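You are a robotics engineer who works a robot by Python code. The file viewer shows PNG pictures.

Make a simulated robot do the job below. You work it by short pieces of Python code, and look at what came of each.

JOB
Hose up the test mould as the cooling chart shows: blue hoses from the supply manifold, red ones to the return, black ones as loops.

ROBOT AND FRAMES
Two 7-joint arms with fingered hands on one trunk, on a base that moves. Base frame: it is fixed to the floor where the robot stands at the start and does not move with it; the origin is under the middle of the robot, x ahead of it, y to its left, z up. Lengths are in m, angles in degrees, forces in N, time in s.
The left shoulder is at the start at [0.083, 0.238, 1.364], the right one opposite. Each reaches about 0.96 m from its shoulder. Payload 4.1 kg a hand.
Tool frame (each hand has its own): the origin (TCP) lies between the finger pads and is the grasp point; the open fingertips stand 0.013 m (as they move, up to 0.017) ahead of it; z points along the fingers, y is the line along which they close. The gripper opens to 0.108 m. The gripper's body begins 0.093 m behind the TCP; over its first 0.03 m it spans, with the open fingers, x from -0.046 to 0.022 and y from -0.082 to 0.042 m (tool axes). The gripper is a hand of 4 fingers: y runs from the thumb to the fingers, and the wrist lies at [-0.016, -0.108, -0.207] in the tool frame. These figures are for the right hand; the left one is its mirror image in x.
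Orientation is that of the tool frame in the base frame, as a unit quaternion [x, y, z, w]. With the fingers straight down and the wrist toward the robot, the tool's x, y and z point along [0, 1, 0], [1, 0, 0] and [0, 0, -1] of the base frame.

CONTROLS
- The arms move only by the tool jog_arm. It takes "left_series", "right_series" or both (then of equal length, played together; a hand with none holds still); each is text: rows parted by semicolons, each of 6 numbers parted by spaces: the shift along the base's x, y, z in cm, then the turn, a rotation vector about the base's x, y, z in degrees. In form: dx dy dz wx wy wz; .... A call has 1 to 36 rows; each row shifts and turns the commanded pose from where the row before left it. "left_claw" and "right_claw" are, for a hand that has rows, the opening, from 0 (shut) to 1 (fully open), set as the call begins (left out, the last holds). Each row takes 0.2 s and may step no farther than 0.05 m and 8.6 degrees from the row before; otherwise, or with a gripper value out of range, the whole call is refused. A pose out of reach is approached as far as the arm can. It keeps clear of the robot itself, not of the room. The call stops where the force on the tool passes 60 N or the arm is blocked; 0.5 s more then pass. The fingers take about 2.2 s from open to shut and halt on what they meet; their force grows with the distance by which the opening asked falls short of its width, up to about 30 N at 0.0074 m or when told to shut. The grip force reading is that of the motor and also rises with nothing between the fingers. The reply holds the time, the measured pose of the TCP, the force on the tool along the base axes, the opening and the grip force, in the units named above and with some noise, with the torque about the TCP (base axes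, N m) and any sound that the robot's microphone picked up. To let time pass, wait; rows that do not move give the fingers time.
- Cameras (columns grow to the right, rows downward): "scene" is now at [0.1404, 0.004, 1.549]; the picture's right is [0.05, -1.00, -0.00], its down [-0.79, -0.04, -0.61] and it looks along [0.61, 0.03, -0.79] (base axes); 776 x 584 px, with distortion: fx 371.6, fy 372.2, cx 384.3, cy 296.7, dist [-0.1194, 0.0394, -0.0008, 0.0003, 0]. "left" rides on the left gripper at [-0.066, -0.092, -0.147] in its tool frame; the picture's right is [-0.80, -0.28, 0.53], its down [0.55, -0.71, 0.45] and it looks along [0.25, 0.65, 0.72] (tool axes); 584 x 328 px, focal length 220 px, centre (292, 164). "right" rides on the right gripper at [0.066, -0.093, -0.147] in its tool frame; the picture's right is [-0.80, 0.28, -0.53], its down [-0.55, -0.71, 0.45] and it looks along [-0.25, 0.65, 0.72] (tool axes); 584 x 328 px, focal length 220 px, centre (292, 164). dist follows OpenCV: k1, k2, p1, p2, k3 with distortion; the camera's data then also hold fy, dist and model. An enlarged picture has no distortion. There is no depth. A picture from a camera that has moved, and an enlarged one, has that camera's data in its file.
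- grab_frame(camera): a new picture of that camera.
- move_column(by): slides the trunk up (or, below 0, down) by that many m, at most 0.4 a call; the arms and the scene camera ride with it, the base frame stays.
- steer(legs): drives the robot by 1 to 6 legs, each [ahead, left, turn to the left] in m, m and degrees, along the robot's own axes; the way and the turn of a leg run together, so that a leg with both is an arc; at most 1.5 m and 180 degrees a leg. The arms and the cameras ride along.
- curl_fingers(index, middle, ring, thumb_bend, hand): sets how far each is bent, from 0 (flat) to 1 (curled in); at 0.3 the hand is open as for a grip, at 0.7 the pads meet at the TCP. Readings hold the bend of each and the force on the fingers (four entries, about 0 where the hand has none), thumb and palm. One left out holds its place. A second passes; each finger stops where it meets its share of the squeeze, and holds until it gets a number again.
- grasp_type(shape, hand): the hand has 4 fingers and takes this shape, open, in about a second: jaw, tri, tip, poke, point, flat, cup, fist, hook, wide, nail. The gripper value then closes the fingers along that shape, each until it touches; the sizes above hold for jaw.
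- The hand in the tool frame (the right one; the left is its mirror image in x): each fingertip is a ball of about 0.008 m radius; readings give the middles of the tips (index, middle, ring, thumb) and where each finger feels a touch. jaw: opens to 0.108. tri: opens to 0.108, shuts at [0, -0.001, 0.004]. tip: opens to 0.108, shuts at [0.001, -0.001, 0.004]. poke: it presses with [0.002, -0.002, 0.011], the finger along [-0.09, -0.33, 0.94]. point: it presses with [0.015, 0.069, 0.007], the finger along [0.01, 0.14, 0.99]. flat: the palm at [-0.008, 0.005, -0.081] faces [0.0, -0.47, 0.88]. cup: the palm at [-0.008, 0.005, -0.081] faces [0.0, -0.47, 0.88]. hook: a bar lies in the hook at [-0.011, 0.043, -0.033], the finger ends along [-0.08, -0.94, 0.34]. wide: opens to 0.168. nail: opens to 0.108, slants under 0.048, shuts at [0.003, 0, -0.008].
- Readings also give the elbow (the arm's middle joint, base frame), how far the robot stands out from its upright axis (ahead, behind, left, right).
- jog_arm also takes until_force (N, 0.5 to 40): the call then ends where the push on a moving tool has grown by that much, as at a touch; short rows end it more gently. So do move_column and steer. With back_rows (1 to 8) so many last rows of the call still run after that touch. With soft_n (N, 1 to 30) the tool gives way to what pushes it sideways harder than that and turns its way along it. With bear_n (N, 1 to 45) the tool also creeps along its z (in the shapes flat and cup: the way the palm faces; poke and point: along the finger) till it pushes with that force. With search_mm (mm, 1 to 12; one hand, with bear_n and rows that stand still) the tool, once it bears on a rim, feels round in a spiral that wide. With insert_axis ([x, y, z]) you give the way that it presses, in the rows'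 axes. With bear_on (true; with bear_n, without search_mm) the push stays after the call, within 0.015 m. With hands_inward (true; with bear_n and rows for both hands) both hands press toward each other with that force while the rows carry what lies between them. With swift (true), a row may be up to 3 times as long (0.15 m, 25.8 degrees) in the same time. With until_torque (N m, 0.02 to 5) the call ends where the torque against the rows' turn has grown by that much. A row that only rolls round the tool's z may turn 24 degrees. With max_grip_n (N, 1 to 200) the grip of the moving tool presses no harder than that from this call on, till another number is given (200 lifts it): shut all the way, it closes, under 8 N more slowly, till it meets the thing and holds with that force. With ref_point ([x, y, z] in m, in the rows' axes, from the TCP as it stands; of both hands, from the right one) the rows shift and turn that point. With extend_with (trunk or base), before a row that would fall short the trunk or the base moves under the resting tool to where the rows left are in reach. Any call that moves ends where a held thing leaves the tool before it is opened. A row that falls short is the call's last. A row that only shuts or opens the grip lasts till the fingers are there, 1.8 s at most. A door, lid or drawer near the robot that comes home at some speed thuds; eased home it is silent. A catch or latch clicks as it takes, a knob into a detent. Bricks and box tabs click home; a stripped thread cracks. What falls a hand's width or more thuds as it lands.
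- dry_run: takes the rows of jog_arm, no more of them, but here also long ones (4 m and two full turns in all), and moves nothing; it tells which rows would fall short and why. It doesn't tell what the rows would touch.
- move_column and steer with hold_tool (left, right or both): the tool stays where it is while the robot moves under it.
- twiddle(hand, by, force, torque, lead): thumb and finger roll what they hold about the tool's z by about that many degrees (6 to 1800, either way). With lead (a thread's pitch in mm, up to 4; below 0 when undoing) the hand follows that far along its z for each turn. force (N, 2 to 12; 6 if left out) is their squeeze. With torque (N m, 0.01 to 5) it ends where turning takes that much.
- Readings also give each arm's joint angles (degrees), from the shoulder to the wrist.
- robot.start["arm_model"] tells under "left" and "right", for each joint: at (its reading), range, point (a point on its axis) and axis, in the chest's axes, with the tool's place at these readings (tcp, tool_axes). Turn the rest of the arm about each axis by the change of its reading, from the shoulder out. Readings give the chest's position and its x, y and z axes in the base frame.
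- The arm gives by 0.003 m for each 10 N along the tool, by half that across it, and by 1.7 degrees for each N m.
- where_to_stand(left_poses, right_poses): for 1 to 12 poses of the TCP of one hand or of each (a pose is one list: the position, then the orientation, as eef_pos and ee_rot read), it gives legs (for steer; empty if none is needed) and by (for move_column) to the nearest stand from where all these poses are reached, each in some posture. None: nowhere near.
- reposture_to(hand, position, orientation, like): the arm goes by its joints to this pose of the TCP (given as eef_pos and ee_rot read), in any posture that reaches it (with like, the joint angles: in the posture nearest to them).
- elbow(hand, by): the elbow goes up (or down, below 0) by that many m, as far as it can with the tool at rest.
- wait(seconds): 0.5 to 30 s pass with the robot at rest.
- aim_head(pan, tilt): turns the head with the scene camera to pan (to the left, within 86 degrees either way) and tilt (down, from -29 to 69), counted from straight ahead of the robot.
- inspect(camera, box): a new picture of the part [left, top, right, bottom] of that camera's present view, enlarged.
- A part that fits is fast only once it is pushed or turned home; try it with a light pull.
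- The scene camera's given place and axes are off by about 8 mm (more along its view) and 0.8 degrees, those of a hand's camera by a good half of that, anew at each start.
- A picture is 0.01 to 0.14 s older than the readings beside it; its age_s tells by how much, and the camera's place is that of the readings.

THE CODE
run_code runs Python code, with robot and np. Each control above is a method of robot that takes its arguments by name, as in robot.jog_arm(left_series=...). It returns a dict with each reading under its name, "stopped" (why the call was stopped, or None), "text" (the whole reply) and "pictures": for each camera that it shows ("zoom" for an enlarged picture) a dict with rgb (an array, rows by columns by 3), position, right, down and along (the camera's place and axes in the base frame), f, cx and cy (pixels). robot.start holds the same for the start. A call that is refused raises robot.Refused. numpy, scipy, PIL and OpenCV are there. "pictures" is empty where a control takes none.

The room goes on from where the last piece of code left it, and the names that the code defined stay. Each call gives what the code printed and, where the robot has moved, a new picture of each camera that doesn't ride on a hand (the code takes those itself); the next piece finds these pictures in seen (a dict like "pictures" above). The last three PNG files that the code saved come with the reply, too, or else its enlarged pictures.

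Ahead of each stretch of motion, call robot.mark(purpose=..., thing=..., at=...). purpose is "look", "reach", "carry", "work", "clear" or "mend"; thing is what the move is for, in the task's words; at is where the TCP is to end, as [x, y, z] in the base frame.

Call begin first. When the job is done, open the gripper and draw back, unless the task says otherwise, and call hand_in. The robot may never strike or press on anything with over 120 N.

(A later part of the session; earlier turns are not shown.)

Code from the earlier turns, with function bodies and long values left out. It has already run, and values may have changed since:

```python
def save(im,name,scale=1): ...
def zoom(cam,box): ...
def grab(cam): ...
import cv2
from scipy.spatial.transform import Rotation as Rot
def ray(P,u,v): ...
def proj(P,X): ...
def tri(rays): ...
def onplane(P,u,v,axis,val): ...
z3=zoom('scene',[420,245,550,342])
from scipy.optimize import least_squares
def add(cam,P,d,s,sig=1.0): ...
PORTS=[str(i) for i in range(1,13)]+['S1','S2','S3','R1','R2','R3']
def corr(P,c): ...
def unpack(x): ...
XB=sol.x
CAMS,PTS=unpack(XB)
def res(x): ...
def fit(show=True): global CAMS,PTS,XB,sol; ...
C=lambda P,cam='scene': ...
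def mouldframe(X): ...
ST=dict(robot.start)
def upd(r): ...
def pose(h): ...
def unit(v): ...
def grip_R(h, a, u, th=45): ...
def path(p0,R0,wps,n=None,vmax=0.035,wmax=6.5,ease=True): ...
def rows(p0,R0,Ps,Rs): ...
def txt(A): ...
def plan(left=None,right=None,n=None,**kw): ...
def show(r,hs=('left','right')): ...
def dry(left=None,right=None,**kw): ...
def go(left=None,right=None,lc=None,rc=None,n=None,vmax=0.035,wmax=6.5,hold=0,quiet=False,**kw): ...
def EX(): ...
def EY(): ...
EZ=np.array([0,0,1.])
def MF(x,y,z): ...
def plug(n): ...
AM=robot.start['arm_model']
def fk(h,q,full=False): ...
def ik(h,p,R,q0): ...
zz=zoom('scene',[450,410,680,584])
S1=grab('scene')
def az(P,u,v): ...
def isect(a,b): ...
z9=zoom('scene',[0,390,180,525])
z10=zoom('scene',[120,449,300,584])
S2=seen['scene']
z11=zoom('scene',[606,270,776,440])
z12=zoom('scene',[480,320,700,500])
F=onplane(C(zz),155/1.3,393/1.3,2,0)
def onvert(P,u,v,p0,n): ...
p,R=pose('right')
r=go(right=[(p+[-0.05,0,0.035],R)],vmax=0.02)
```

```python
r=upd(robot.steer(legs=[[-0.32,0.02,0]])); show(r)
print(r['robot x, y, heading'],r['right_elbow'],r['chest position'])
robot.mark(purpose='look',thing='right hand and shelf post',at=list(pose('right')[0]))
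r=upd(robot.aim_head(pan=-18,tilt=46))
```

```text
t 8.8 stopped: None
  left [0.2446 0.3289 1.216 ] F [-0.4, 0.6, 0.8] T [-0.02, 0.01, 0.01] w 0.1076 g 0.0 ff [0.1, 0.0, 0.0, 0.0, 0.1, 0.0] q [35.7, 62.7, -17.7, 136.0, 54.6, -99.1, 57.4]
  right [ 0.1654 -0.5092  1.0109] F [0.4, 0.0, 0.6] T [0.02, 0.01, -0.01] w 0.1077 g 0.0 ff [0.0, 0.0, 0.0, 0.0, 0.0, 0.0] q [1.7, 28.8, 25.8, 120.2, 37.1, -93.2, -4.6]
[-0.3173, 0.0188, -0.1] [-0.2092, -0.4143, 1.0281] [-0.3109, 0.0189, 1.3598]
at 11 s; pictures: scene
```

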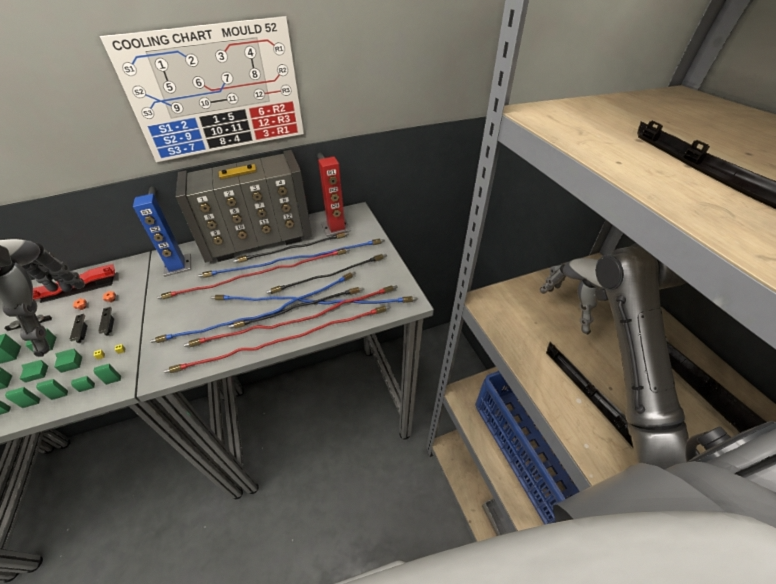

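```python
def findports(P,cam,names,win=None):
    # ring centres by ellipse matching round the predicted place
    g=cv2.cvtColor(P['rgb'],cv2.COLOR_RGB2LAB).astype(np.float32); Lc=cv2.GaussianBlur(g[...,0],(0,0),0.7); Bc=cv2.GaussianBlur(g[...,2],(0,0),0.7)
    from scipy.ndimage import map_coordinates as mc
    Q=corr(P,CAMS[cam]); out={}
    th=np.linspace(0,2*np.pi,48,endpoint=False)
    for k in names:
        c=proj(Q,PTS[k])
        if (PTS[k]-Q['position'])@Q['along']<0.02 or not(15<c[0]<P['rgb'].shape[1]-15 and 15<c[1]<P['rgb'].shape[0]-15): continue
        def ring(r): return np.array([proj(Q,PTS[k]+r*(np.cos(t)*EY()+np.sin(t)*EZ))-c for t in th])
        r0,r1,r2=ring(0.0034),ring(0.0049),ring(0.0068)
        w=win or np.abs(r1).max()*1.2
        def score(d):
            s=lambda I,r:mc(I,[(c+d+r)[:,1],(c+d+r)[:,0]],order=1)
            return np.mean(s(Lc,r1))-0.6*np.mean(s(Lc,r0))-0.4*np.mean(s(Lc,r2))+0.8*(np.mean(s(Bc,r2))-np.mean(s(Bc,r0)))
        gs=np.arange(-w,w+.1,max(w/12,0.7)); best=max(((score(np.array([a,b])),a,b) for a in gs for b in gs))
        from scipy.optimize import minimize
        m=minimize(lambda d:-score(d),best[1:],method='Nelder-Mead',options={'xatol':0.05,'initial_simplex':np.array(best[1:])+np.array([[0,0],[1,0],[0,1]])})
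        out[k]=(c+m.x,m.x,-m.fun)
    return out
za=zoom('scene',[140,170,270,267]); zb=zoom('scene',[230,155,360,252])
ims=[]
FP=[]
for z in (za,zb):
    o=findports(z,'scene',PORTS); FP.append(o); im=z['rgb'].copy()
    for k,(c,d,s) in o.items(): print(k,c.round(1),d.round(1),round(s,1)); cv2.drawMarker(im,tuple(int(round(v)) for v in c),(0,255,0),cv2.MARKER_CROSS,5,1)
    ims.append(im)
save(np.hstack(ims),'a.png')
robot.mark(purpose='clear',thing='right arm out of the shelf bay',at=[0.165,-0.34,1.01])
r=upd(robot.steer(legs=[[0,0.175,0]])); show(r)
print(r['robot x, y, heading'],r['right_elbow'],r['chest position'])
```

```text
1 [399.8 242.7] [1.4 0.1] 72.6
2 [551.7 213.3] [ 1.4 -0. ] 67.7
3 [698.5 185. ] [1.4 0. ] 65.1
5 [440.8 338.8] [1.5 0.1] 69.2
6 [586.  309.1] [1.4 0.2] 64.2
7 [726.5 280.3] [1.3 0.1] 66.3
9 [478.6 427.8] [1.5 0.3] 66.4
10 [617.9 397.6] [1.5 0.2] 65.5
11 [752.5 368.6] [1.3 0.2] 61.9
S1 [ 67.8 306.7] [1.5 0. ] 72.3
S2 [123.8 403.8] [1.4 0.1] 72.4
S3 [175.4 493.2] [1.4 0.3] 69.8
3 [171.7 256. ] [ 1.4 -0.1] 66.3
4 [322.3 227. ] [ 1.4 -0.1] 67.9
6 [ 52.4 387.5] [ 1.4 -0.1] 67.2
7 [201.5 357. ] [ 1.4 -0.1] 68.8
8 [345.9 327.5] [ 1.4 -0. ] 61.7
10 [ 86.2 481.4] [ 1.5 -0.1] 65.1
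11 [229.  450.6] [ 1.3 -0.1] 65.0
12 [367.7 420.7] [ 1.2 -0. ] 59.9
R1 [618.6 169.8] [ 0.8 -0.1] 70.3
R2 [630.6 269.1] [ 0.7 -0.2] 60.8
R3 [641.8 361.5] [ 0.8 -0.2] 56.6
t 12.8 stopped: None
  left [0.2419 0.505  1.216 ] F [1.3, 0.3, -0.3] T [-0.04, 0.01, 0.01] w 0.1076 g 0.0 ff [0.1, 0.0, 0.0, 0.0, 0.0, 0.0] q [35.7, 62.8, -17.7, 136.1, 54.6, -99.1, 57.4]
  right [ 0.1626 -0.3354  1.0132] F [0.5, 0.5, 0.1] T [-0.01, -0.01, -0.02] w 0.1077 g 0.0 ff [0.0, 0.1, 0.1, 0.0, 0.1, 0.0] q [1.6, 28.8, 25.9, 120.4, 37.1, -93.2, -4.6]
[-0.3173, 0.1925, 0.2] [-0.213, -0.2422, 1.0315] [-0.3148, 0.1938, 1.3605]
at 13 s; pictures: scene, a.png
```

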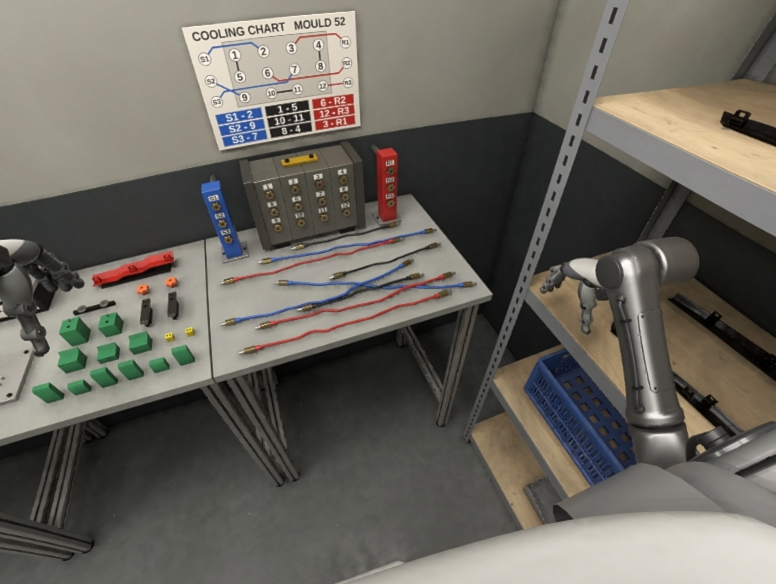

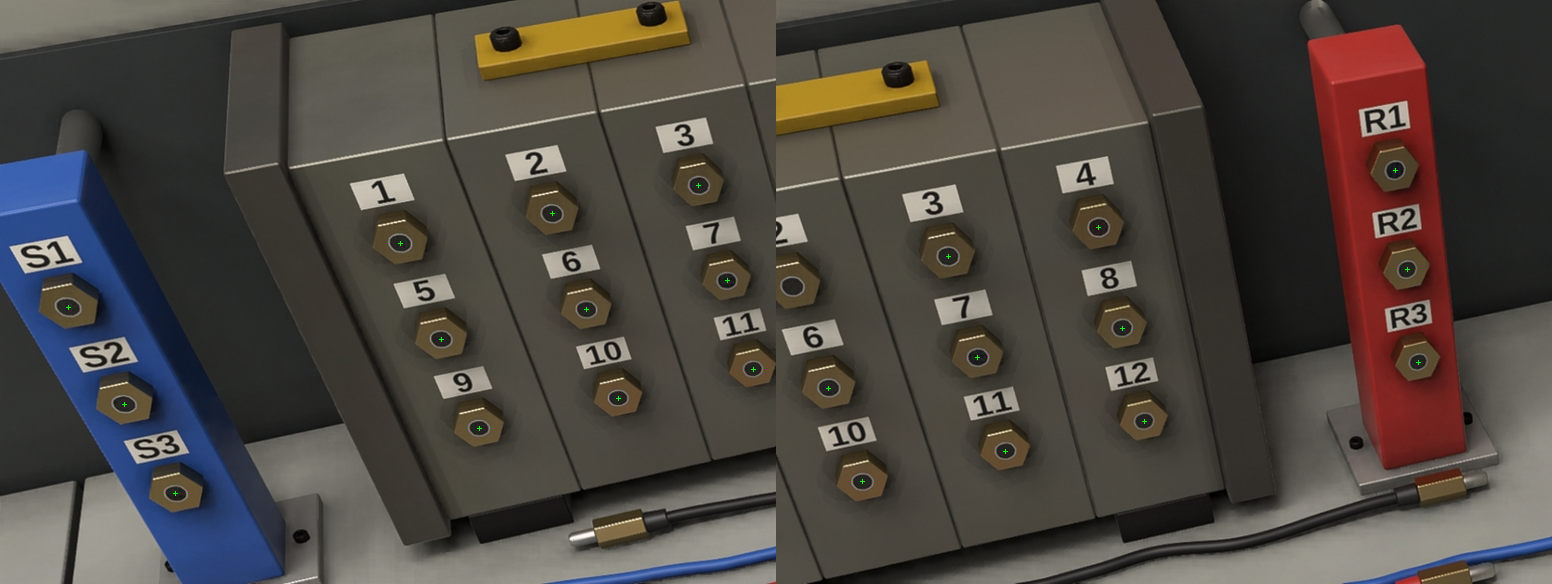

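```python
for z,o in zip((za,zb),FP): add('scene',z,{k:v[0] for k,v in o.items()},1,1.5)
R_down=grip_R('right',-EY(),-EZ,0)
R_drag=Rot.from_rotvec(EY()*np.radians(6))*R_down
print(R_drag.as_matrix())
RL_ready=grip_R('left',EY(),-EZ,35)
robot.mark(purpose='reach',thing='black hose at the foot of the mould',at=[0.27,-0.08,1.02])
pR,RR=pose('right');pL,RL=pose('left')
Wr=[((0.19,-0.21,1.02),RR),((0.27,-0.08,1.02),R_drag)]
Wl=[((0.22,0.36,1.12),RL_ready)]
dry(Wl,Wr)
```

```text
[[-0.0437  0.9936 -0.1044]
 [ 0.999   0.0435 -0.0046]
 [ 0.     -0.1045 -0.9945]]
10 rows: every row is in reach
left fingertips at the last pose, as now bent (base frame): [[0.28, 0.355, 1.115], [0.28, 0.37, 1.125], [0.28, 0.383, 1.139], [0.157, 0.362, 1.125]]
right fingertips at the last pose, as now bent (base frame): [[0.33, -0.07, 1.01], [0.332, -0.089, 1.009], [0.333, -0.107, 1.013], [0.21, -0.091, 1.024]]
at 13 s; pictures: scene
```

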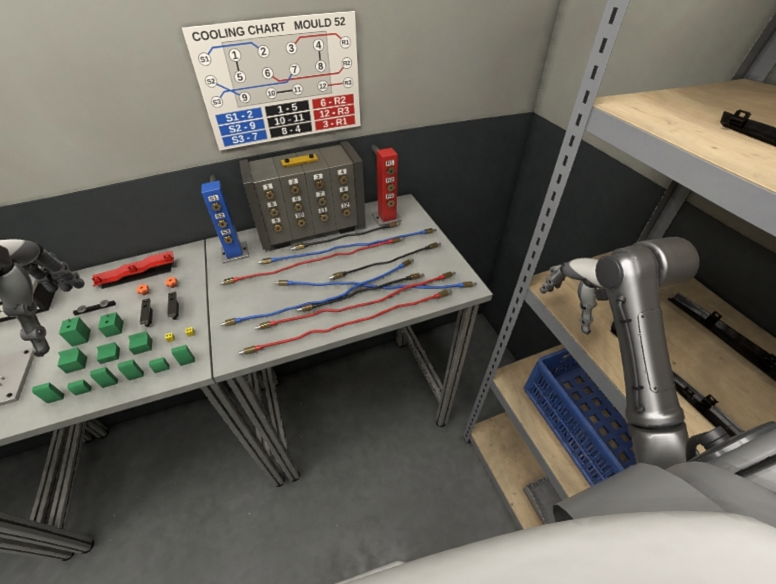

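```python
r=go(Wl,Wr); print(r['right_elbow'],r['left_elbow'],r['chest position'])
for h in ('right','left'):
    r=upd(robot.grasp_type(shape='tip',hand=h)); print(r[h+'_fingertips'],r[h+'_bend'],r[h+'_gripper_width'])
Lc=grab('left');Rc_=grab('right');S3=grab('scene')
save(np.vstack([Lc['rgb'],Rc_['rgb']]),'a.png',1.5)
c=proj(C(S3),pose('right')[0]+[-0.03,0,0.05]); zq=zoom('scene',[c[0]-80,c[1]-60,c[0]+80,c[1]+60]); save(zq['rgb'],'b.png')
c=proj(C(S3),pose('left')[0]+[-0.03,-0.03,0.05]); zq2=zoom('scene',[c[0]-90,c[1]-68,c[0]+90,c[1]+68]); save(zq2['rgb'],'c.png')
```

```text
t 15.9 stopped: None
  left [0.219  0.3563 1.1232] F [0.3, -0.2, 0.1] T [-0.01, -0.01, 0.02] w 0.1076 g 0.0 ff [0.0, 0.1, 0.0, 0.0, 0.1, 0.0] q [81.8, 44.5, -92.2, 133.9, 48.3, -115.7, 95.2]
  right [ 0.2696 -0.0809  1.0218] F [0.0, -0.1, 0.9] T [-0.02, -0.02, -0.02] w 0.1077 g 0.0 ff [0.0, 0.0, 0.0, 0.0, 0.1, 0.0] q [20.5, 14.5, -5.6, 117.6, 12.3, -104.3, 15.1]
  > left joints allow a turn about the tool's z of: [270.0, -70.0]
  > right joints allow a turn about the tool's z of: [80.0, -230.0]
  err left [-1.  -3.7  3.2] 0.25
  err right [-0.4 -0.9  1.8] 0.16
[-0.0737, -0.1295, 1.0239] [0.1228, 0.5832, 1.3711] [-0.3135, 0.1919, 1.3591]
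[[0.0012, 0.0619, 0.0031], [-0.0097, -0.004, -0.0495], [-0.0266, -0.0082, -0.0562], [-0.007, -0.062, 0.002]] [0.31, 0.92, 0.93, 0.31] 0.0999
[[-0.0016, 0.0614, 0.0029], [0.0094, -0.0032, -0.0492], [0.0268, -0.0084, -0.0558], [0.0076, -0.0612, 0.002]] [0.3, 0.92, 0.93, 0.31] 0.1013
at 19 s; pictures: scene, a.png, b.png, c.png
```

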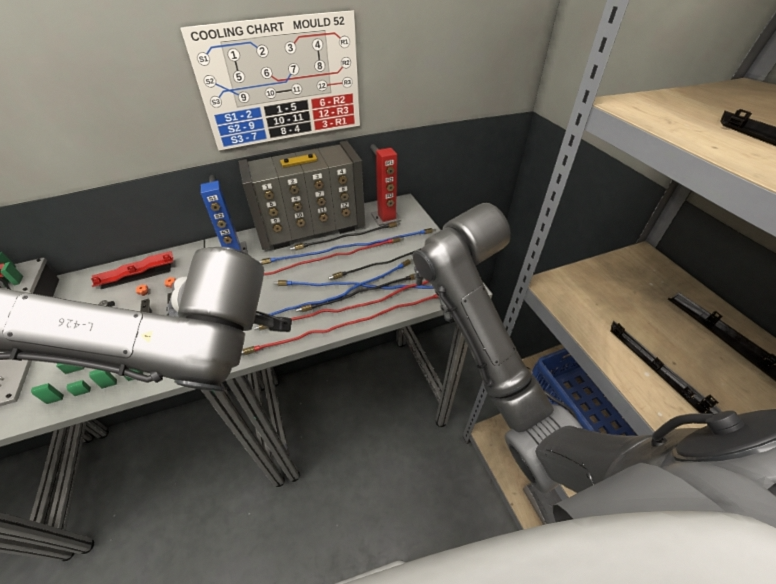

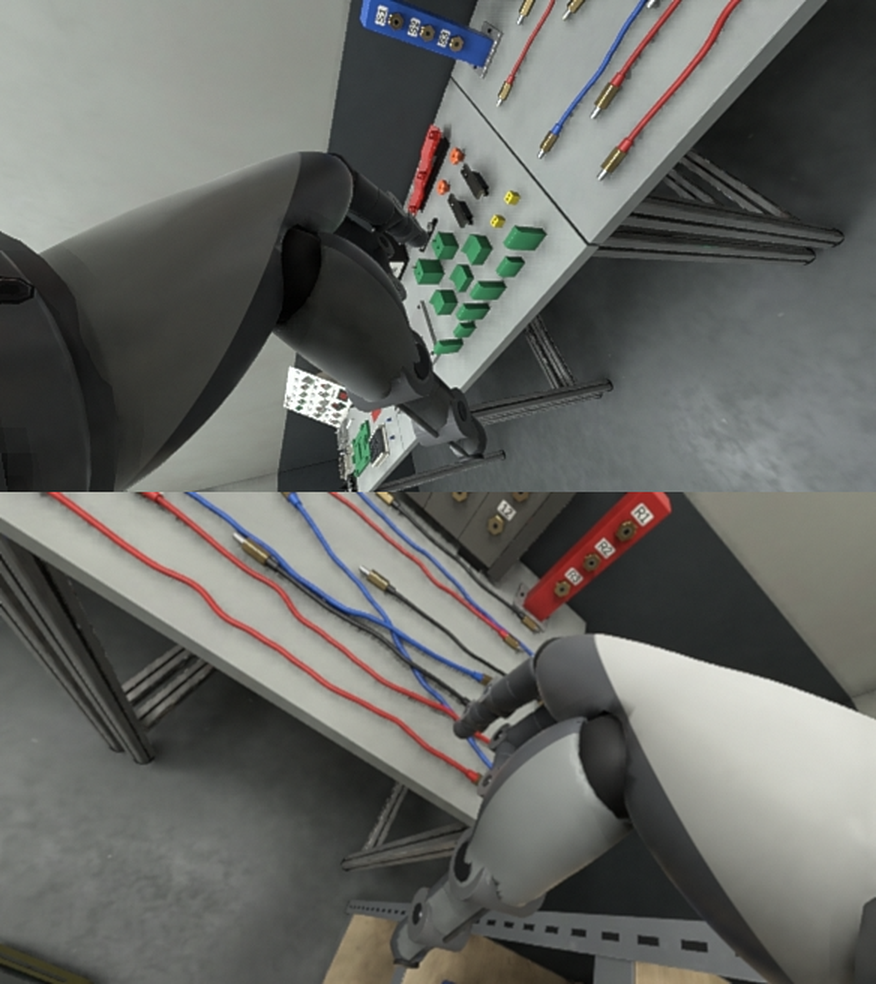

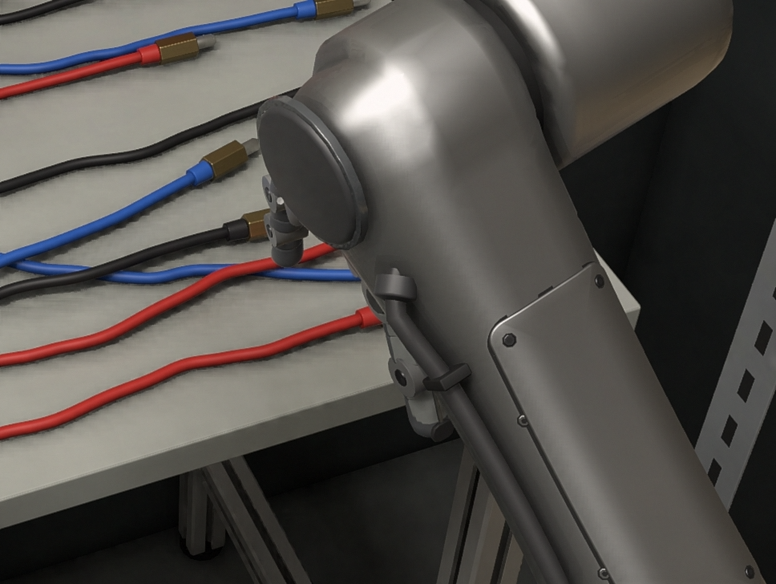

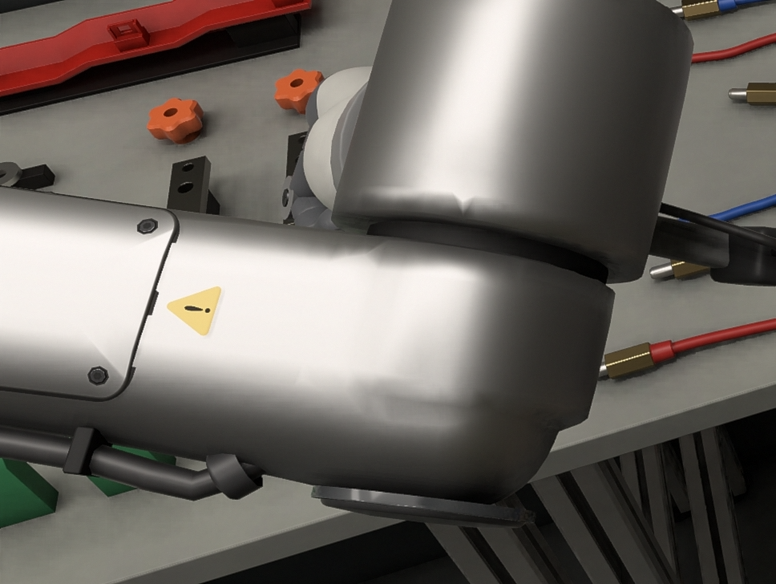

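```python
robot.mark(purpose='reach',thing='black hose at the foot of the mould',at=[0.585,-0.08,1.02])
r=upd(robot.elbow(hand='left',by=-0.27)); show(r); print(r['left_elbow'],r['stands out'])
```

```text
t 19.4 stopped: None
  left [0.219  0.3563 1.1232] F [-0.2, -0.4, 0.4] T [-0.03, 0.01, 0.0] w 0.1055 g 0.1 ff [0.0, 0.1, 0.1, 0.0, 0.0, 0.0] q [81.8, 44.5, -92.2, 133.9, 48.3, -115.7, 95.1]
  right [ 0.2695 -0.0809  1.0218] F [0.0, -0.4, 0.5] T [0.03, 0.05, 0.02] w 0.0998 g 0.1 ff [0.0, 0.0, 0.1, 0.0, 0.0, 0.1] q [20.5, 14.5, -5.6, 117.6, 12.3, -104.3, 15.1]
  > left hand out of reach, approached as far as the arm can: row 1
[0.1228, 0.5832, 1.3711] [0.659, 0.289, 0.464, 0.387]
at 19 s; pictures: scene
```

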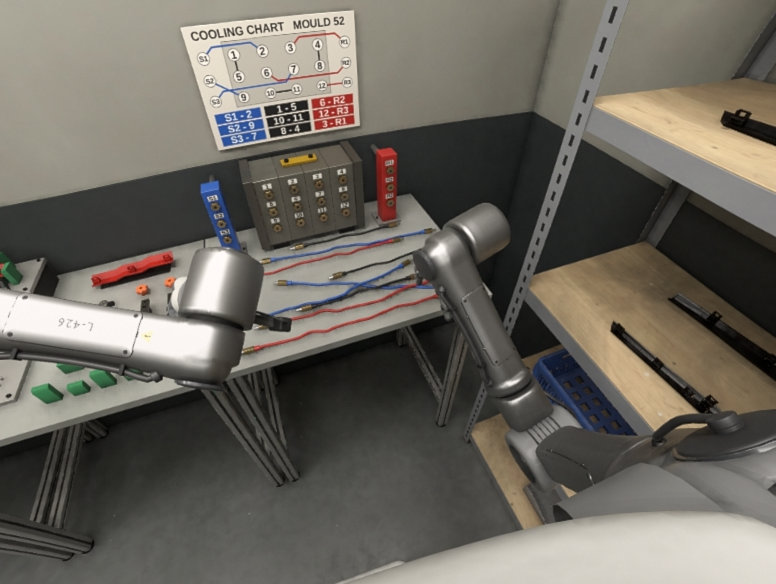

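```python
def fkc(h,q,c):
    old=ST['chest position'];ST['chest position']=c
    try: return fk(h,q,True)
    finally: ST['chest position']=old
def swivel(h,J):
    S=J[1][0];E=J[3][0];W=J[6][0];n=unit(W-S);dn=unit(-EZ+n*n[2]);ot=np.cross(n,dn)*(1 if h=='left' else -1)
    e=E-S; return np.degrees(np.arctan2(e@ot,e@dn))
def iks(h,p,R,sw,c,q0=None):
    q0=np.array([30,25,-30,95,10,-75,0.]) if q0 is None else np.array(q0,float)
    def f(q):
        a,b,J=fkc(h,q,c);return np.r_[(a-p)*1000,np.degrees((b*R.inv()).as_rotvec())*3,(swivel(h,J)-sw)]
    s=least_squares(f,q0);J=fkc(h,s.x,c)[2];return s.x,np.linalg.norm(s.fun),J
for h in ('left','right'):
    p,R,J=fk(h,ST[h+'_joint angles'],True);print(h,swivel(h,J),p-pose(h)[0],J[3][0],ST[h+'_elbow'])
c0=np.array([0,0.19,1.36])
def table(h,items,c,sws=(0,20,40,60)):
    for nm,p,R in items:
        s=''
        for sw in sws:
            q,e,J=iks(h,p,R,sw,c); rg=np.array(AM[h]['range']); m=np.minimum(q-rg[:,0],rg[:,1]-q)
            s+=' | %s j%d %4.0f E(%.2f %.2f %.2f)'%('  ' if e<1 else 'XX',m.argmin()+1,m.min(),*J[3][0])
        print(h[0],'%-5s'%nm,s)
for h,pl,po in (('left',['RaL','B1L','B3L','RbL','K2L','K3L','RcL'],['S3','S1','10','12','3']),('right',['K1R','B1R','B3R','K3R','RcR','B2R'],['9','2','11','R3','R1'])):
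    table(h,[(n,plug(n)[0]-plug(n)[1]*0.028,grip_R(h,plug(n)[1],-EZ)) for n in pl]+[(n,PTS[n]-EX()*0.015,grip_R(h,EX(),-EZ)) for n in po],c0)
```

```text
left 103.10637610260146 [-0.0016  0.0002  0.0029] [0.1247 0.5822 1.3727] [0.1228, 0.5832, 1.3711]
right 13.619468147629854 [-0.0004 -0.0018  0.0029] [-0.0758 -0.1293  1.0237] [-0.0737, -0.1295, 1.0239]
l RaL    |    j2   18 E(0.24 0.37 1.02) |    j2   28 E(0.27 0.42 1.03) |    j6   22 E(0.31 0.46 1.06) |    j6   19 E(0.35 0.49 1.10)
l B1L    |    j2   12 E(0.31 0.31 1.09) |    j2   17 E(0.33 0.33 1.09) |    j2   22 E(0.36 0.35 1.11) |    j2   25 E(0.38 0.37 1.13)
l B3L    |    j2   23 E(0.11 0.41 0.98) |    j6   14 E(0.17 0.47 0.99) |    j6    5 E(0.23 0.52 1.02) |    j6    0 E(0.29 0.54 1.07)
l RbL    |    j6   15 E(0.12 0.38 0.98) |    j6    3 E(0.19 0.43 1.00) |    j6   -5 E(0.26 0.46 1.03) |    j6   -9 E(0.32 0.47 1.07)
l K2L    | XX j2   -6 E(0.30 0.18 1.18) | XX j2   -6 E(0.30 0.18 1.18) | XX j2   -6 E(0.30 0.18 1.18) | XX j2   -6 E(0.30 0.18 1.18)
l K3L    |    j2    9 E(0.18 0.31 1.01) |    j6    3 E(0.24 0.34 1.03) |    j6   -3 E(0.29 0.36 1.05) |    j6   -5 E(0.34 0.36 1.09)
l RcL    |    j6   13 E(0.07 0.43 0.98) |    j6   -1 E(0.14 0.48 0.99) |    j6  -10 E(0.22 0.51 1.02) |    j6  -15 E(0.30 0.51 1.06)
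l S3     |    j2   24 E(0.25 0.42 1.02) |    j2   36 E(0.25 0.50 1.03) |    j2   49 E(0.27 0.57 1.06) |    j4   50 E(0.29 0.62 1.11)
l S1     |    j2   24 E(0.28 0.42 1.04) |    j2   38 E(0.29 0.50 1.05) |    j4   39 E(0.29 0.58 1.09) |    j4   39 E(0.31 0.64 1.15)
l 10     |    j2   15 E(0.28 0.34 1.05) |    j2   25 E(0.30 0.40 1.05) |    j2   35 E(0.34 0.45 1.08) |    j2   43 E(0.38 0.49 1.13)
l 12     |    j2    6 E(0.31 0.27 1.10) |    j2   13 E(0.34 0.30 1.11) |    j2   20 E(0.37 0.33 1.13) |    j2   25 E(0.40 0.35 1.16)
l 3      |    j2   10 E(0.31 0.30 1.09) |    j2   20 E(0.34 0.36 1.10) |    j2   30 E(0.38 0.41 1.13) |    j2   38 E(0.42 0.44 1.18)
r K1R    |    j2   27 E(0.30 -0.05 1.05) |    j2   37 E(0.30 -0.10 1.06) |    j2   45 E(0.32 -0.15 1.08) |    j6   47 E(0.34 -0.18 1.11)
r B1R    |    j2   29 E(0.24 -0.08 1.02) |    j2   40 E(0.24 -0.15 1.03) |    j6   48 E(0.25 -0.20 1.06) |    j6   45 E(0.27 -0.25 1.10)
r B3R    |    j2   24 E(0.08 -0.05 0.98) |    j2   39 E(0.09 -0.14 0.99) |    j4   42 E(0.12 -0.22 1.02) |    j4   40 E(0.17 -0.28 1.07)
r K3R    |    j2   24 E(0.06 -0.05 0.98) |    j6   36 E(0.08 -0.14 0.99) |    j6   27 E(0.12 -0.22 1.02) |    j6   20 E(0.18 -0.27 1.07)
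r RcR    |    j2   23 E(-0.04 -0.04 0.99) |    j4   30 E(-0.03 -0.14 1.00) |    j4   29 E(0.01 -0.23 1.03) |    j6   27 E(0.07 -0.30 1.07)
r B2R    |    j2   21 E(0.02 -0.04 0.98) |    j4   37 E(0.01 -0.13 0.99) |    j6   32 E(0.03 -0.22 1.02) |    j6   24 E(0.07 -0.30 1.07)
r 9      |    j2   18 E(0.27 0.01 1.04) |    j2   29 E(0.29 -0.06 1.04) |    j2   40 E(0.32 -0.12 1.07) |    j2   50 E(0.36 -0.16 1.12)
r 2      |    j2   21 E(0.30 -0.01 1.05) |    j2   34 E(0.31 -0.09 1.06) |    j4   44 E(0.33 -0.16 1.09) |    j4   43 E(0.35 -0.22 1.15)
r 11     |    j2   24 E(0.27 -0.04 1.03) |    j2   36 E(0.27 -0.11 1.04) |    j2   48 E(0.28 -0.18 1.07) |    j4   53 E(0.31 -0.23 1.12)
r R3     |    j6   31 E(0.31 -0.13 1.07) |    j6   40 E(0.28 -0.18 1.07) |    j6   51 E(0.27 -0.23 1.09) |    j6   64 E(0.27 -0.28 1.13)
r R1     |    j6   21 E(0.33 -0.13 1.08) |    j6   31 E(0.30 -0.20 1.09) |    j6   44 E(0.28 -0.26 1.12) |    j4   55 E(0.27 -0.31 1.17)
at 19 s; pictures: none, as the robot has not moved
```

```python
RL_hand=grip_R('left',-EZ,-EY())
pl=np.array([0.52-0.317,0.26,1.06])
q,e,J=iks('left',pl,RL_hand,25,np.array(ST['chest position'])); print(q.round(),e,J[3][0])
q0=np.array(ST['left_joint angles'])
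for t in np.linspace(0,1,6):
    p,R,J=fk('left',q0+(q-q0)*t,True); print(p,J[3][0])
robot.mark(purpose='reach',thing='black hose at the foot of the mould',at=list(pl))
r=upd(robot.reposture_to(hand='left',position=list(pl),orientation=list(RL_hand.as_quat()),like=[float(v) for v in q])); show(r); print(r['left_elbow'],r['stands out'])
```

```text
[  9.  21. -25. 134.  25. -73.  63.] 2.3700261156530076e-10 [-0.1584  0.5519  1.0055]
[0.2174 0.3565 1.1261] [0.1247 0.5822 1.3727]
[0.1835 0.2733 1.0772] [0.1117 0.5807 1.2782]
[0.1596 0.2084 1.063 ] [0.0742 0.5787 1.1881]
[0.1587 0.1774 1.0695] [0.0139 0.5744 1.1089]
[0.1794 0.193  1.0748] [-0.0653  0.566   1.0465]
[0.203 0.26  1.06 ] [-0.1584  0.5519  1.0055]
t 22.2 stopped: None
  left [0.2029 0.2606 1.0597] F [-0.6, -0.1, 1.0] T [-0.01, 0.0, 0.02] w 0.1057 g 0.1 ff [0.0, 0.0, 0.0, 0.1, 0.0, 0.1] q [14.2, 36.3, -37.1, 134.1, 22.7, -62.7, 80.3]
  right [ 0.2696 -0.0805  1.0218] F [-0.2, -0.3, 0.5] T [0.03, 0.01, -0.05] w 0.0998 g 0.1 ff [0.0, 0.1, 0.0, 0.0, 0.0, 0.1] q [20.6, 14.4, -5.6, 117.3, 12.3, -104.1, 15.1]
[-0.1312, 0.6389, 1.0575] [0.659, 0.289, 0.527, 0.386]
at 22 s; pictures: scene
```

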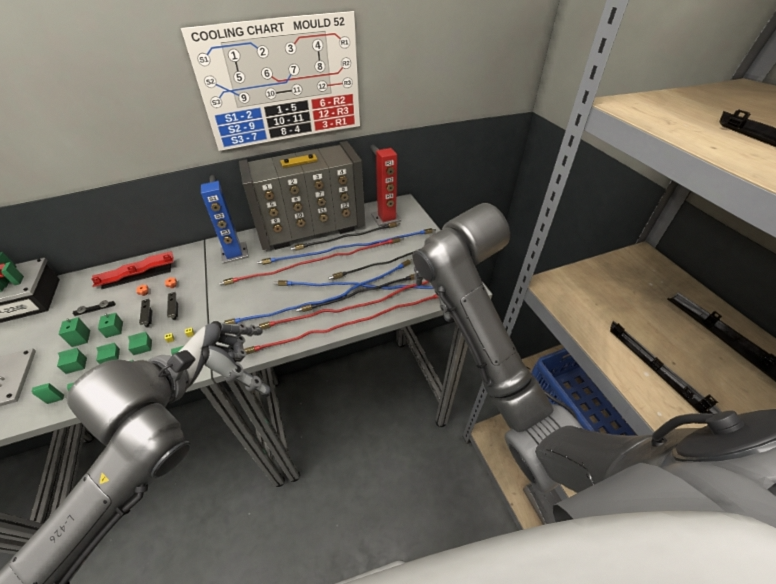

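```python
robot.mark(purpose='reach',thing='black hose at the foot of the mould',at=[0.585,-0.08,1.02])
r=upd(robot.steer(legs=[[0.315,0,0]])); show(r); print(r['robot x, y, heading'])
r=upd(robot.aim_head(pan=-8,tilt=52))
Lc=grab('left');Rc_=grab('right');S3=grab('scene')
save(np.vstack([Lc['rgb'],Rc_['rgb']]),'a.png',1.5)
def zoomat(cam,P,X,half):
    c=proj(corr(P,CAMS[cam]),X); H,W=P['rgb'].shape[:2]; hw=half;hh=half*H/W
    cx=min(max(c[0],hw),W-hw);cy=min(max(c[1],hh),H-hh)
    return zoom(cam,[cx-hw,cy-hh,cx+hw,cy+hh])
def vis(P,cam,names=PORTS,thr=35):
    o=findports(P,cam,names); o={k:v for k,v in o.items() if v[2]>thr}; im=P['rgb'].copy()
    for k,(c,d,s) in o.items(): cv2.drawMarker(im,tuple(int(round(v)) for v in c),(0,255,0),cv2.MARKER_CROSS,5,1)
    print(cam,{k:(v[1].round(1).tolist(),round(v[2])) for k,v in o.items()})
    return o,im
zs=zoomat('scene',S3,MF(0,0.08,0),90); o1,i1=vis(zs,'scene'); save(i1,'b.png')
zl=zoomat('left',Lc,MF(0,0,0),110); o2,i2=vis(zl,'left')
zr=zoomat('right',Rc_,MF(0,-0.15,0),130); o3,i3=vis(zr,'right'); save(np.vstack([i2,i3]),'c.png',1.5)
```

```text
t 24.7 stopped: None
  left [0.5117 0.26   1.0597] F [-0.6, -0.6, -0.1] T [-0.01, -0.01, 0.03] w 0.1057 g 0.0 ff [0.1, 0.0, 0.0, 0.0, 0.1, 0.1] q [14.0, 36.4, -37.1, 134.3, 22.6, -62.7, 80.4]
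  right [ 0.5786 -0.0816  1.0228] F [-0.2, 0.6, -0.3] T [0.02, 0.05, 0.01] w 0.0998 g 0.0 ff [0.1, 0.1, 0.1, 0.0, 0.0, 0.0] q [20.5, 14.4, -5.6, 117.6, 12.2, -104.2, 15.1]
[-0.0049, 0.1899, -0.1]
scene {'1': ([0.3, 0.6], 67), '2': ([0.2, 0.5], 62), '3': ([0.3, 0.6], 66), '4': ([0.3, 0.6], 62), '5': ([0.2, 0.7], 60), '6': ([0.3, 0.6], 57), '7': ([0.2, 0.7], 56), '8': ([0.3, 0.6], 51), '9': ([0.3, 0.8], 59), '10': ([0.2, 0.7], 58), '11': ([0.3, 0.6], 56), '12': ([0.3, 0.7], 57), 'S1': ([0.1, 0.6], 66), 'S2': ([0.1, 0.7], 63), 'S3': ([0.1, 0.7], 60)}
left {'1': ([0.1, -1.8], 65), '2': ([0.7, -1.9], 63), '3': ([1.1, -2.0], 56), '4': ([1.6, -2.1], 54), '5': ([0.2, -1.4], 56), '6': ([0.7, -1.5], 49), '7': ([1.0, -1.4], 45), '9': ([0.2, -0.9], 49), '10': ([0.5, -1.1], 44)}
right {'4': ([1.6, 3.0], 72), '7': ([0.6, 2.0], 62), '8': ([0.8, 2.7], 54), '11': ([-0.1, 1.9], 53), '12': ([0.1, 2.2], 47)}
at 30 s; pictures: scene, a.png, b.png, c.png
```

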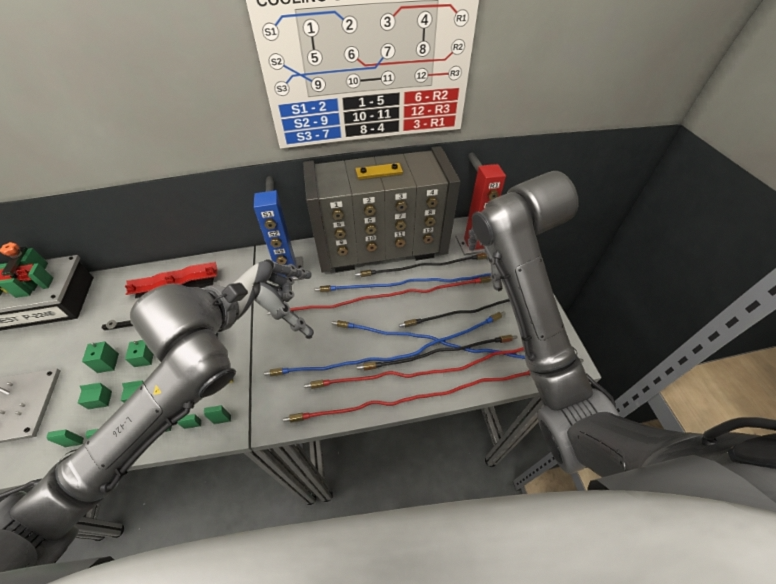

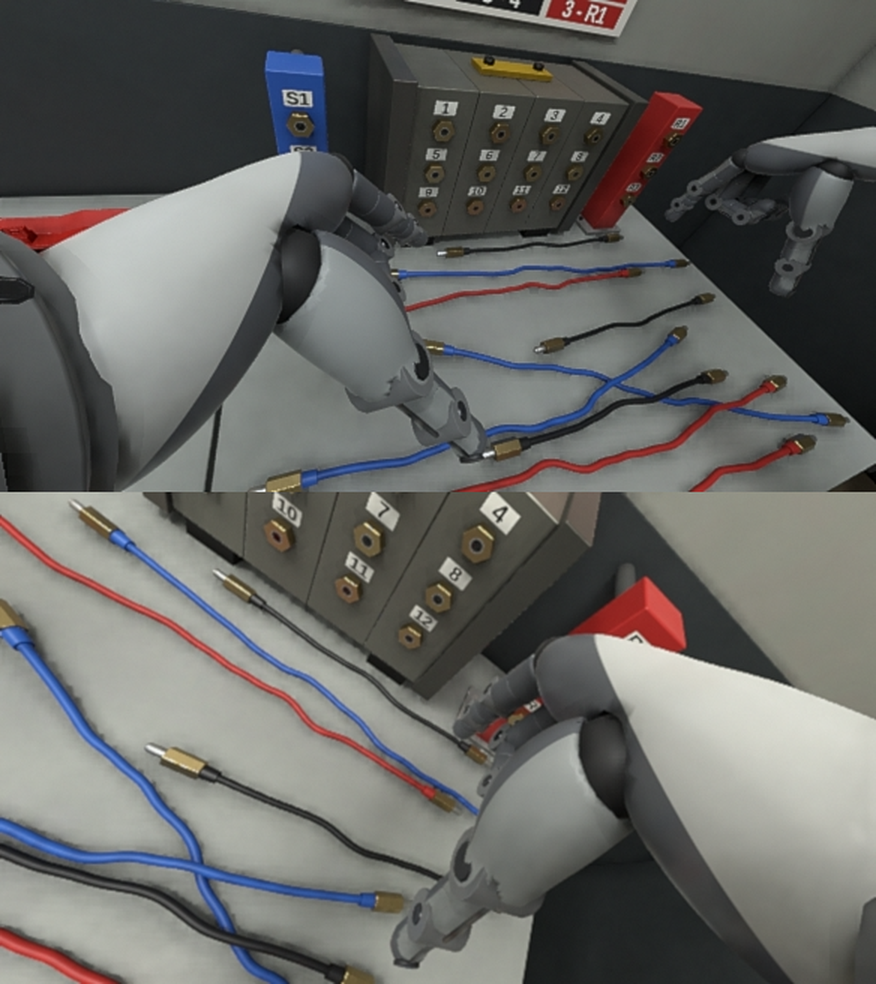

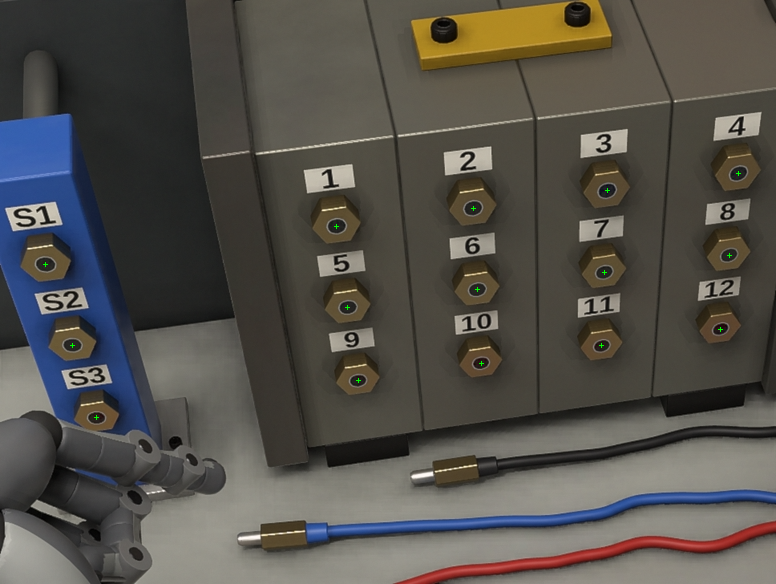

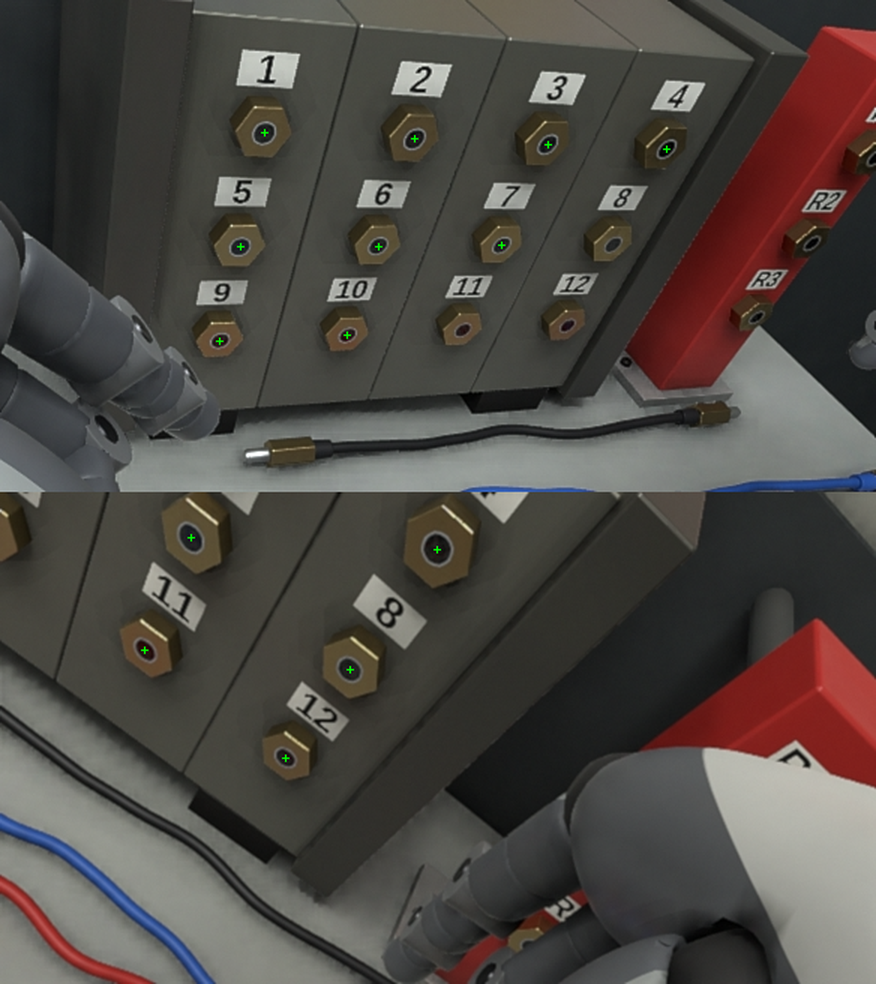

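```python
add('scene',zs,{k:v[0] for k,v in o1.items()},1,1.2); add('left',zl,{k:v[0] for k,v in o2.items()},1,0.8); add('right',zr,{k:v[0] for k,v in o3.items()},1,0.8)
fit()
p,R=pose('right')
zq=zoomat('left',Lc,p+[0,0,0.04],75); Q=C(zq,'left'); im=cv2.resize(zq['rgb'],None,fx=2,fy=2,interpolation=cv2.INTER_CUBIC)
def dot(im,Q,X,s=2,col=(0,255,0),r=3):
    uv=(proj(Q,X)+0.5)*s-0.5; cv2.circle(im,(int(round(uv[0])),int(round(uv[1]))),r,col,-1)
for t in ST['right_fingertips']: dot(im,Q,p+R.apply(t))
for yy in np.arange(-0.06,0.081,0.02):
    for z_ in np.arange(-0.1,0.011,0.02): dot(im,Q,p+R.apply([0,yy,z_]),col=(255,255,0),r=1)
save(im,'a.png')
print(ST['right_fingertips'])
for n in ['K1L','K1R']: print(n,mouldframe(PTS[n+'.t']),mouldframe(PTS[n+'.f']))
for uv in [(100,216),(150,213),(200,211)]: print(mouldframe(onplane(C(z3),uv[0]/1.3,uv[1]/1.3,2,XB[28]-0.002)))
for uv in [(100,360),(200,364),(300,358),(400,364)]: print('B1',mouldframe(onplane(C(z3),uv[0]/1.3,uv[1]/1.3,2,XB[28]-0.003)))
```

```text
rms 0.41449058286061036 cost 29.392732958855532
[[ 0.0025  0.0059 -0.0252 -0.     -0.0056  0.0098]
 [-0.0012 -0.002   0.0001 -0.0076 -0.0038 -0.0005]
 [-0.0032 -0.0003  0.0088 -0.0023  0.0023 -0.0059]]
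[ 0.7472  0.0906  0.9951  0.0453  0.07    0.055  -0.0001  0.2499 -0.0001 -0.2501  0.8685  0.0517]
[0.0004 0.0003 0.0004 0.0009 0.0001 0.0001 0.0002 0.0002 0.0002 0.0002 0.0007 0.0002]
[[0.0012, 0.0619, 0.0031], [-0.0098, -0.0037, -0.0513], [-0.0274, -0.0077, -0.0594], [-0.007, -0.062, 0.002]]
K1L [-0.014   0.0819 -0.1266] [-0.0141  0.0302 -0.1266]
K1R [-0.0146 -0.2774 -0.1266] [-0.0147 -0.2257 -0.1266]
[-0.015  -0.1782 -0.1286]
[-0.0138 -0.1949 -0.1286]
[-0.0131 -0.2115 -0.1286]
B1 [-0.0752 -0.1733 -0.1296]
B1 [-0.0772 -0.205  -0.1296]
B1 [-0.0751 -0.2371 -0.1296]
B1 [-0.0778 -0.2685 -0.1296]
at 32 s; pictures: a.png
```

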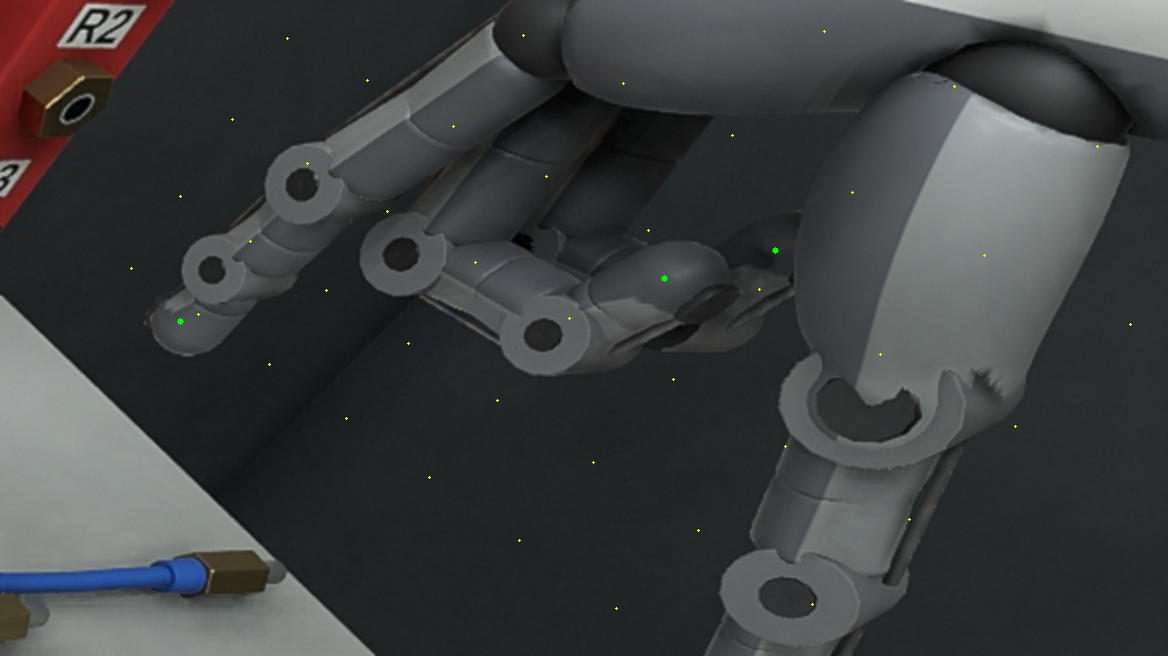

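```python
ZT=XB[28]-0.007
R_down=grip_R('right',-EY(),-EZ,0); R_drag=Rot.from_rotvec(EY()*np.radians(6))*R_down
tipR=np.array(ST['right_fingertips'][0])
def MT(x,y,h): P=MF(x,y,0); P[2]=ZT+h; return P
tcp=lambda X:X-R_drag.apply(tipR)
robot.mark(purpose='reach',thing='black hose at the foot of the mould',at=list(tcp(MT(0.002,-0.196,0.009))))
W=[(tcp(MT(-0.012,-0.196,0.075)),R_drag),(tcp(MT(0.002,-0.196,0.028)),R_drag,0.02)]
r=go(right=W); print(r['right_elbow'],r['chest position'])
Lc=grab('left');Rc_=grab('right')
a=zoomat('left',Lc,MT(0,-0.2,0.02),60); b=zoomat('right',Rc_,MT(0,-0.2,0.02),110)
save(np.vstack([a['rgb'],b['rgb']]),'a.png',1.5)
p,R=pose('right'); print(mouldframe(p+R.apply(ST['right_fingertips'][0])))
```

```text
t 34.5 stopped: None
  right [ 0.6951 -0.1088  0.9   ] F [-0.6, 0.0, -0.1] T [-0.01, 0.0, 0.0] w 0.0998 g 0.0 ff [0.0, 0.0, 0.0, 0.1, 0.0, 0.0] q [27.3, 15.4, -6.9, 82.3, 13.7, -76.0, 10.5]
  > right joints allow a turn about the tool's z of: [110.0, -90.0]
  err right [-1.8446  0.2497  0.9254] 0.21
[0.2757, -0.1239, 1.0487] [-0.0031, 0.1928, 1.3609]
[ 0.0002 -0.1959 -0.1048]
at 35 s; pictures: scene, a.png
```

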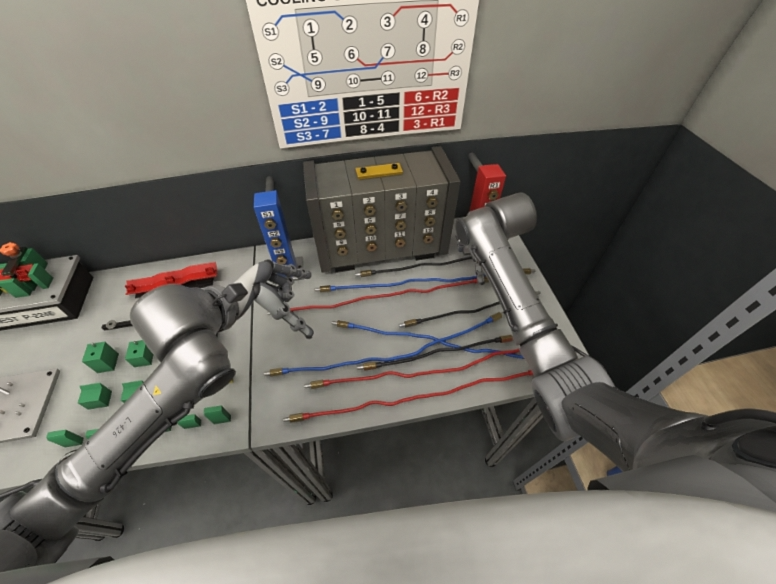

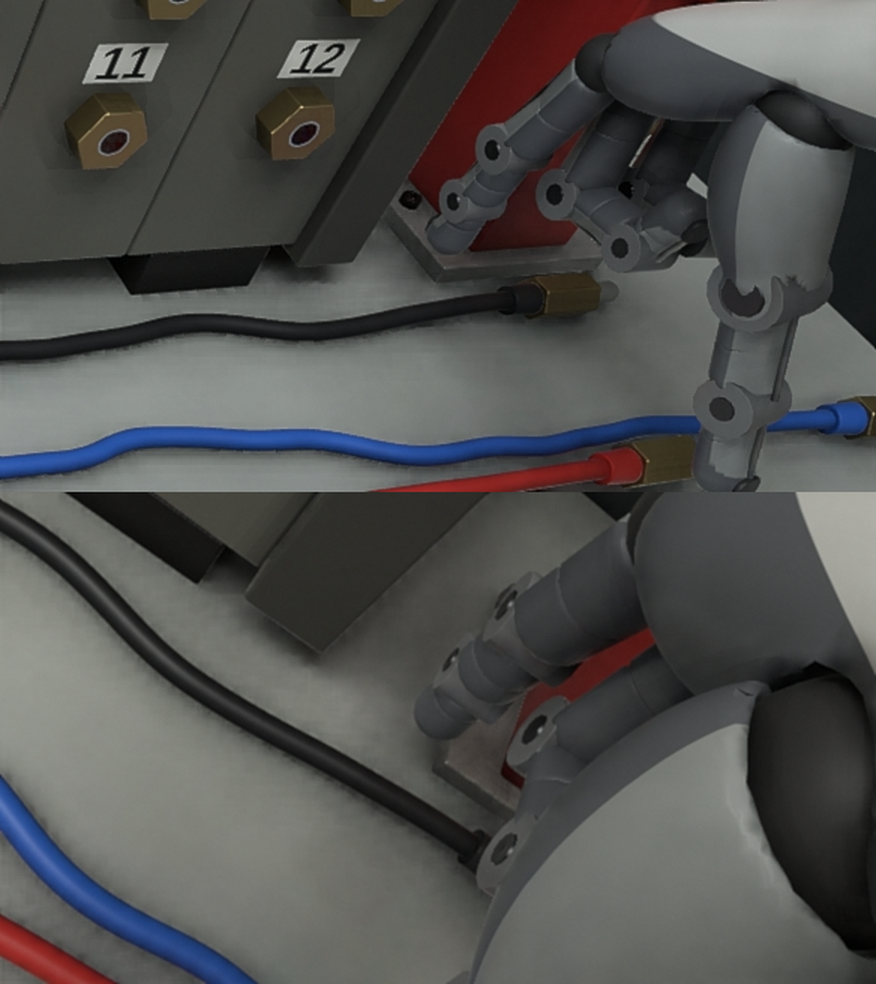

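```python
r=go(right=[(tcp(MT(0.0025,-0.196,0.005)),R_drag)],vmax=0.004,until_force=3)
p,R=pose('right'); tip=p+R.apply(ST['right_fingertips'][0]); print(mouldframe(tip),tip[2]-ZT,ST['right_fingertips'])
```

```text
t 38.5 stopped: None
  right [ 0.6977 -0.107   0.8755] F [0.5, -0.5, 0.4] T [0.02, -0.01, 0.02] w 0.0998 g 0.0 ff [0.6, 0.0, 0.1, 0.0, 0.1, 0.0] q [27.1, 14.9, -7.4, 78.6, 13.4, -71.9, 10.2]
  > right_touch: [[0.001, 0.0618, 0.0089], -, -, -]
  > right joints allow a turn about the tool's z of: [110.0, -80.0]
  err right [ 0.2559  2.0271 -0.5746] 0.25
[ 0.0019 -0.1952 -0.1295] 0.0041165956829226635 [[0.0002, 0.061, 0.0035], [-0.0098, -0.0037, -0.0513], [-0.0274, -0.0077, -0.0594], [-0.007, -0.062, 0.002]]
at 39 s; pictures: scene
```

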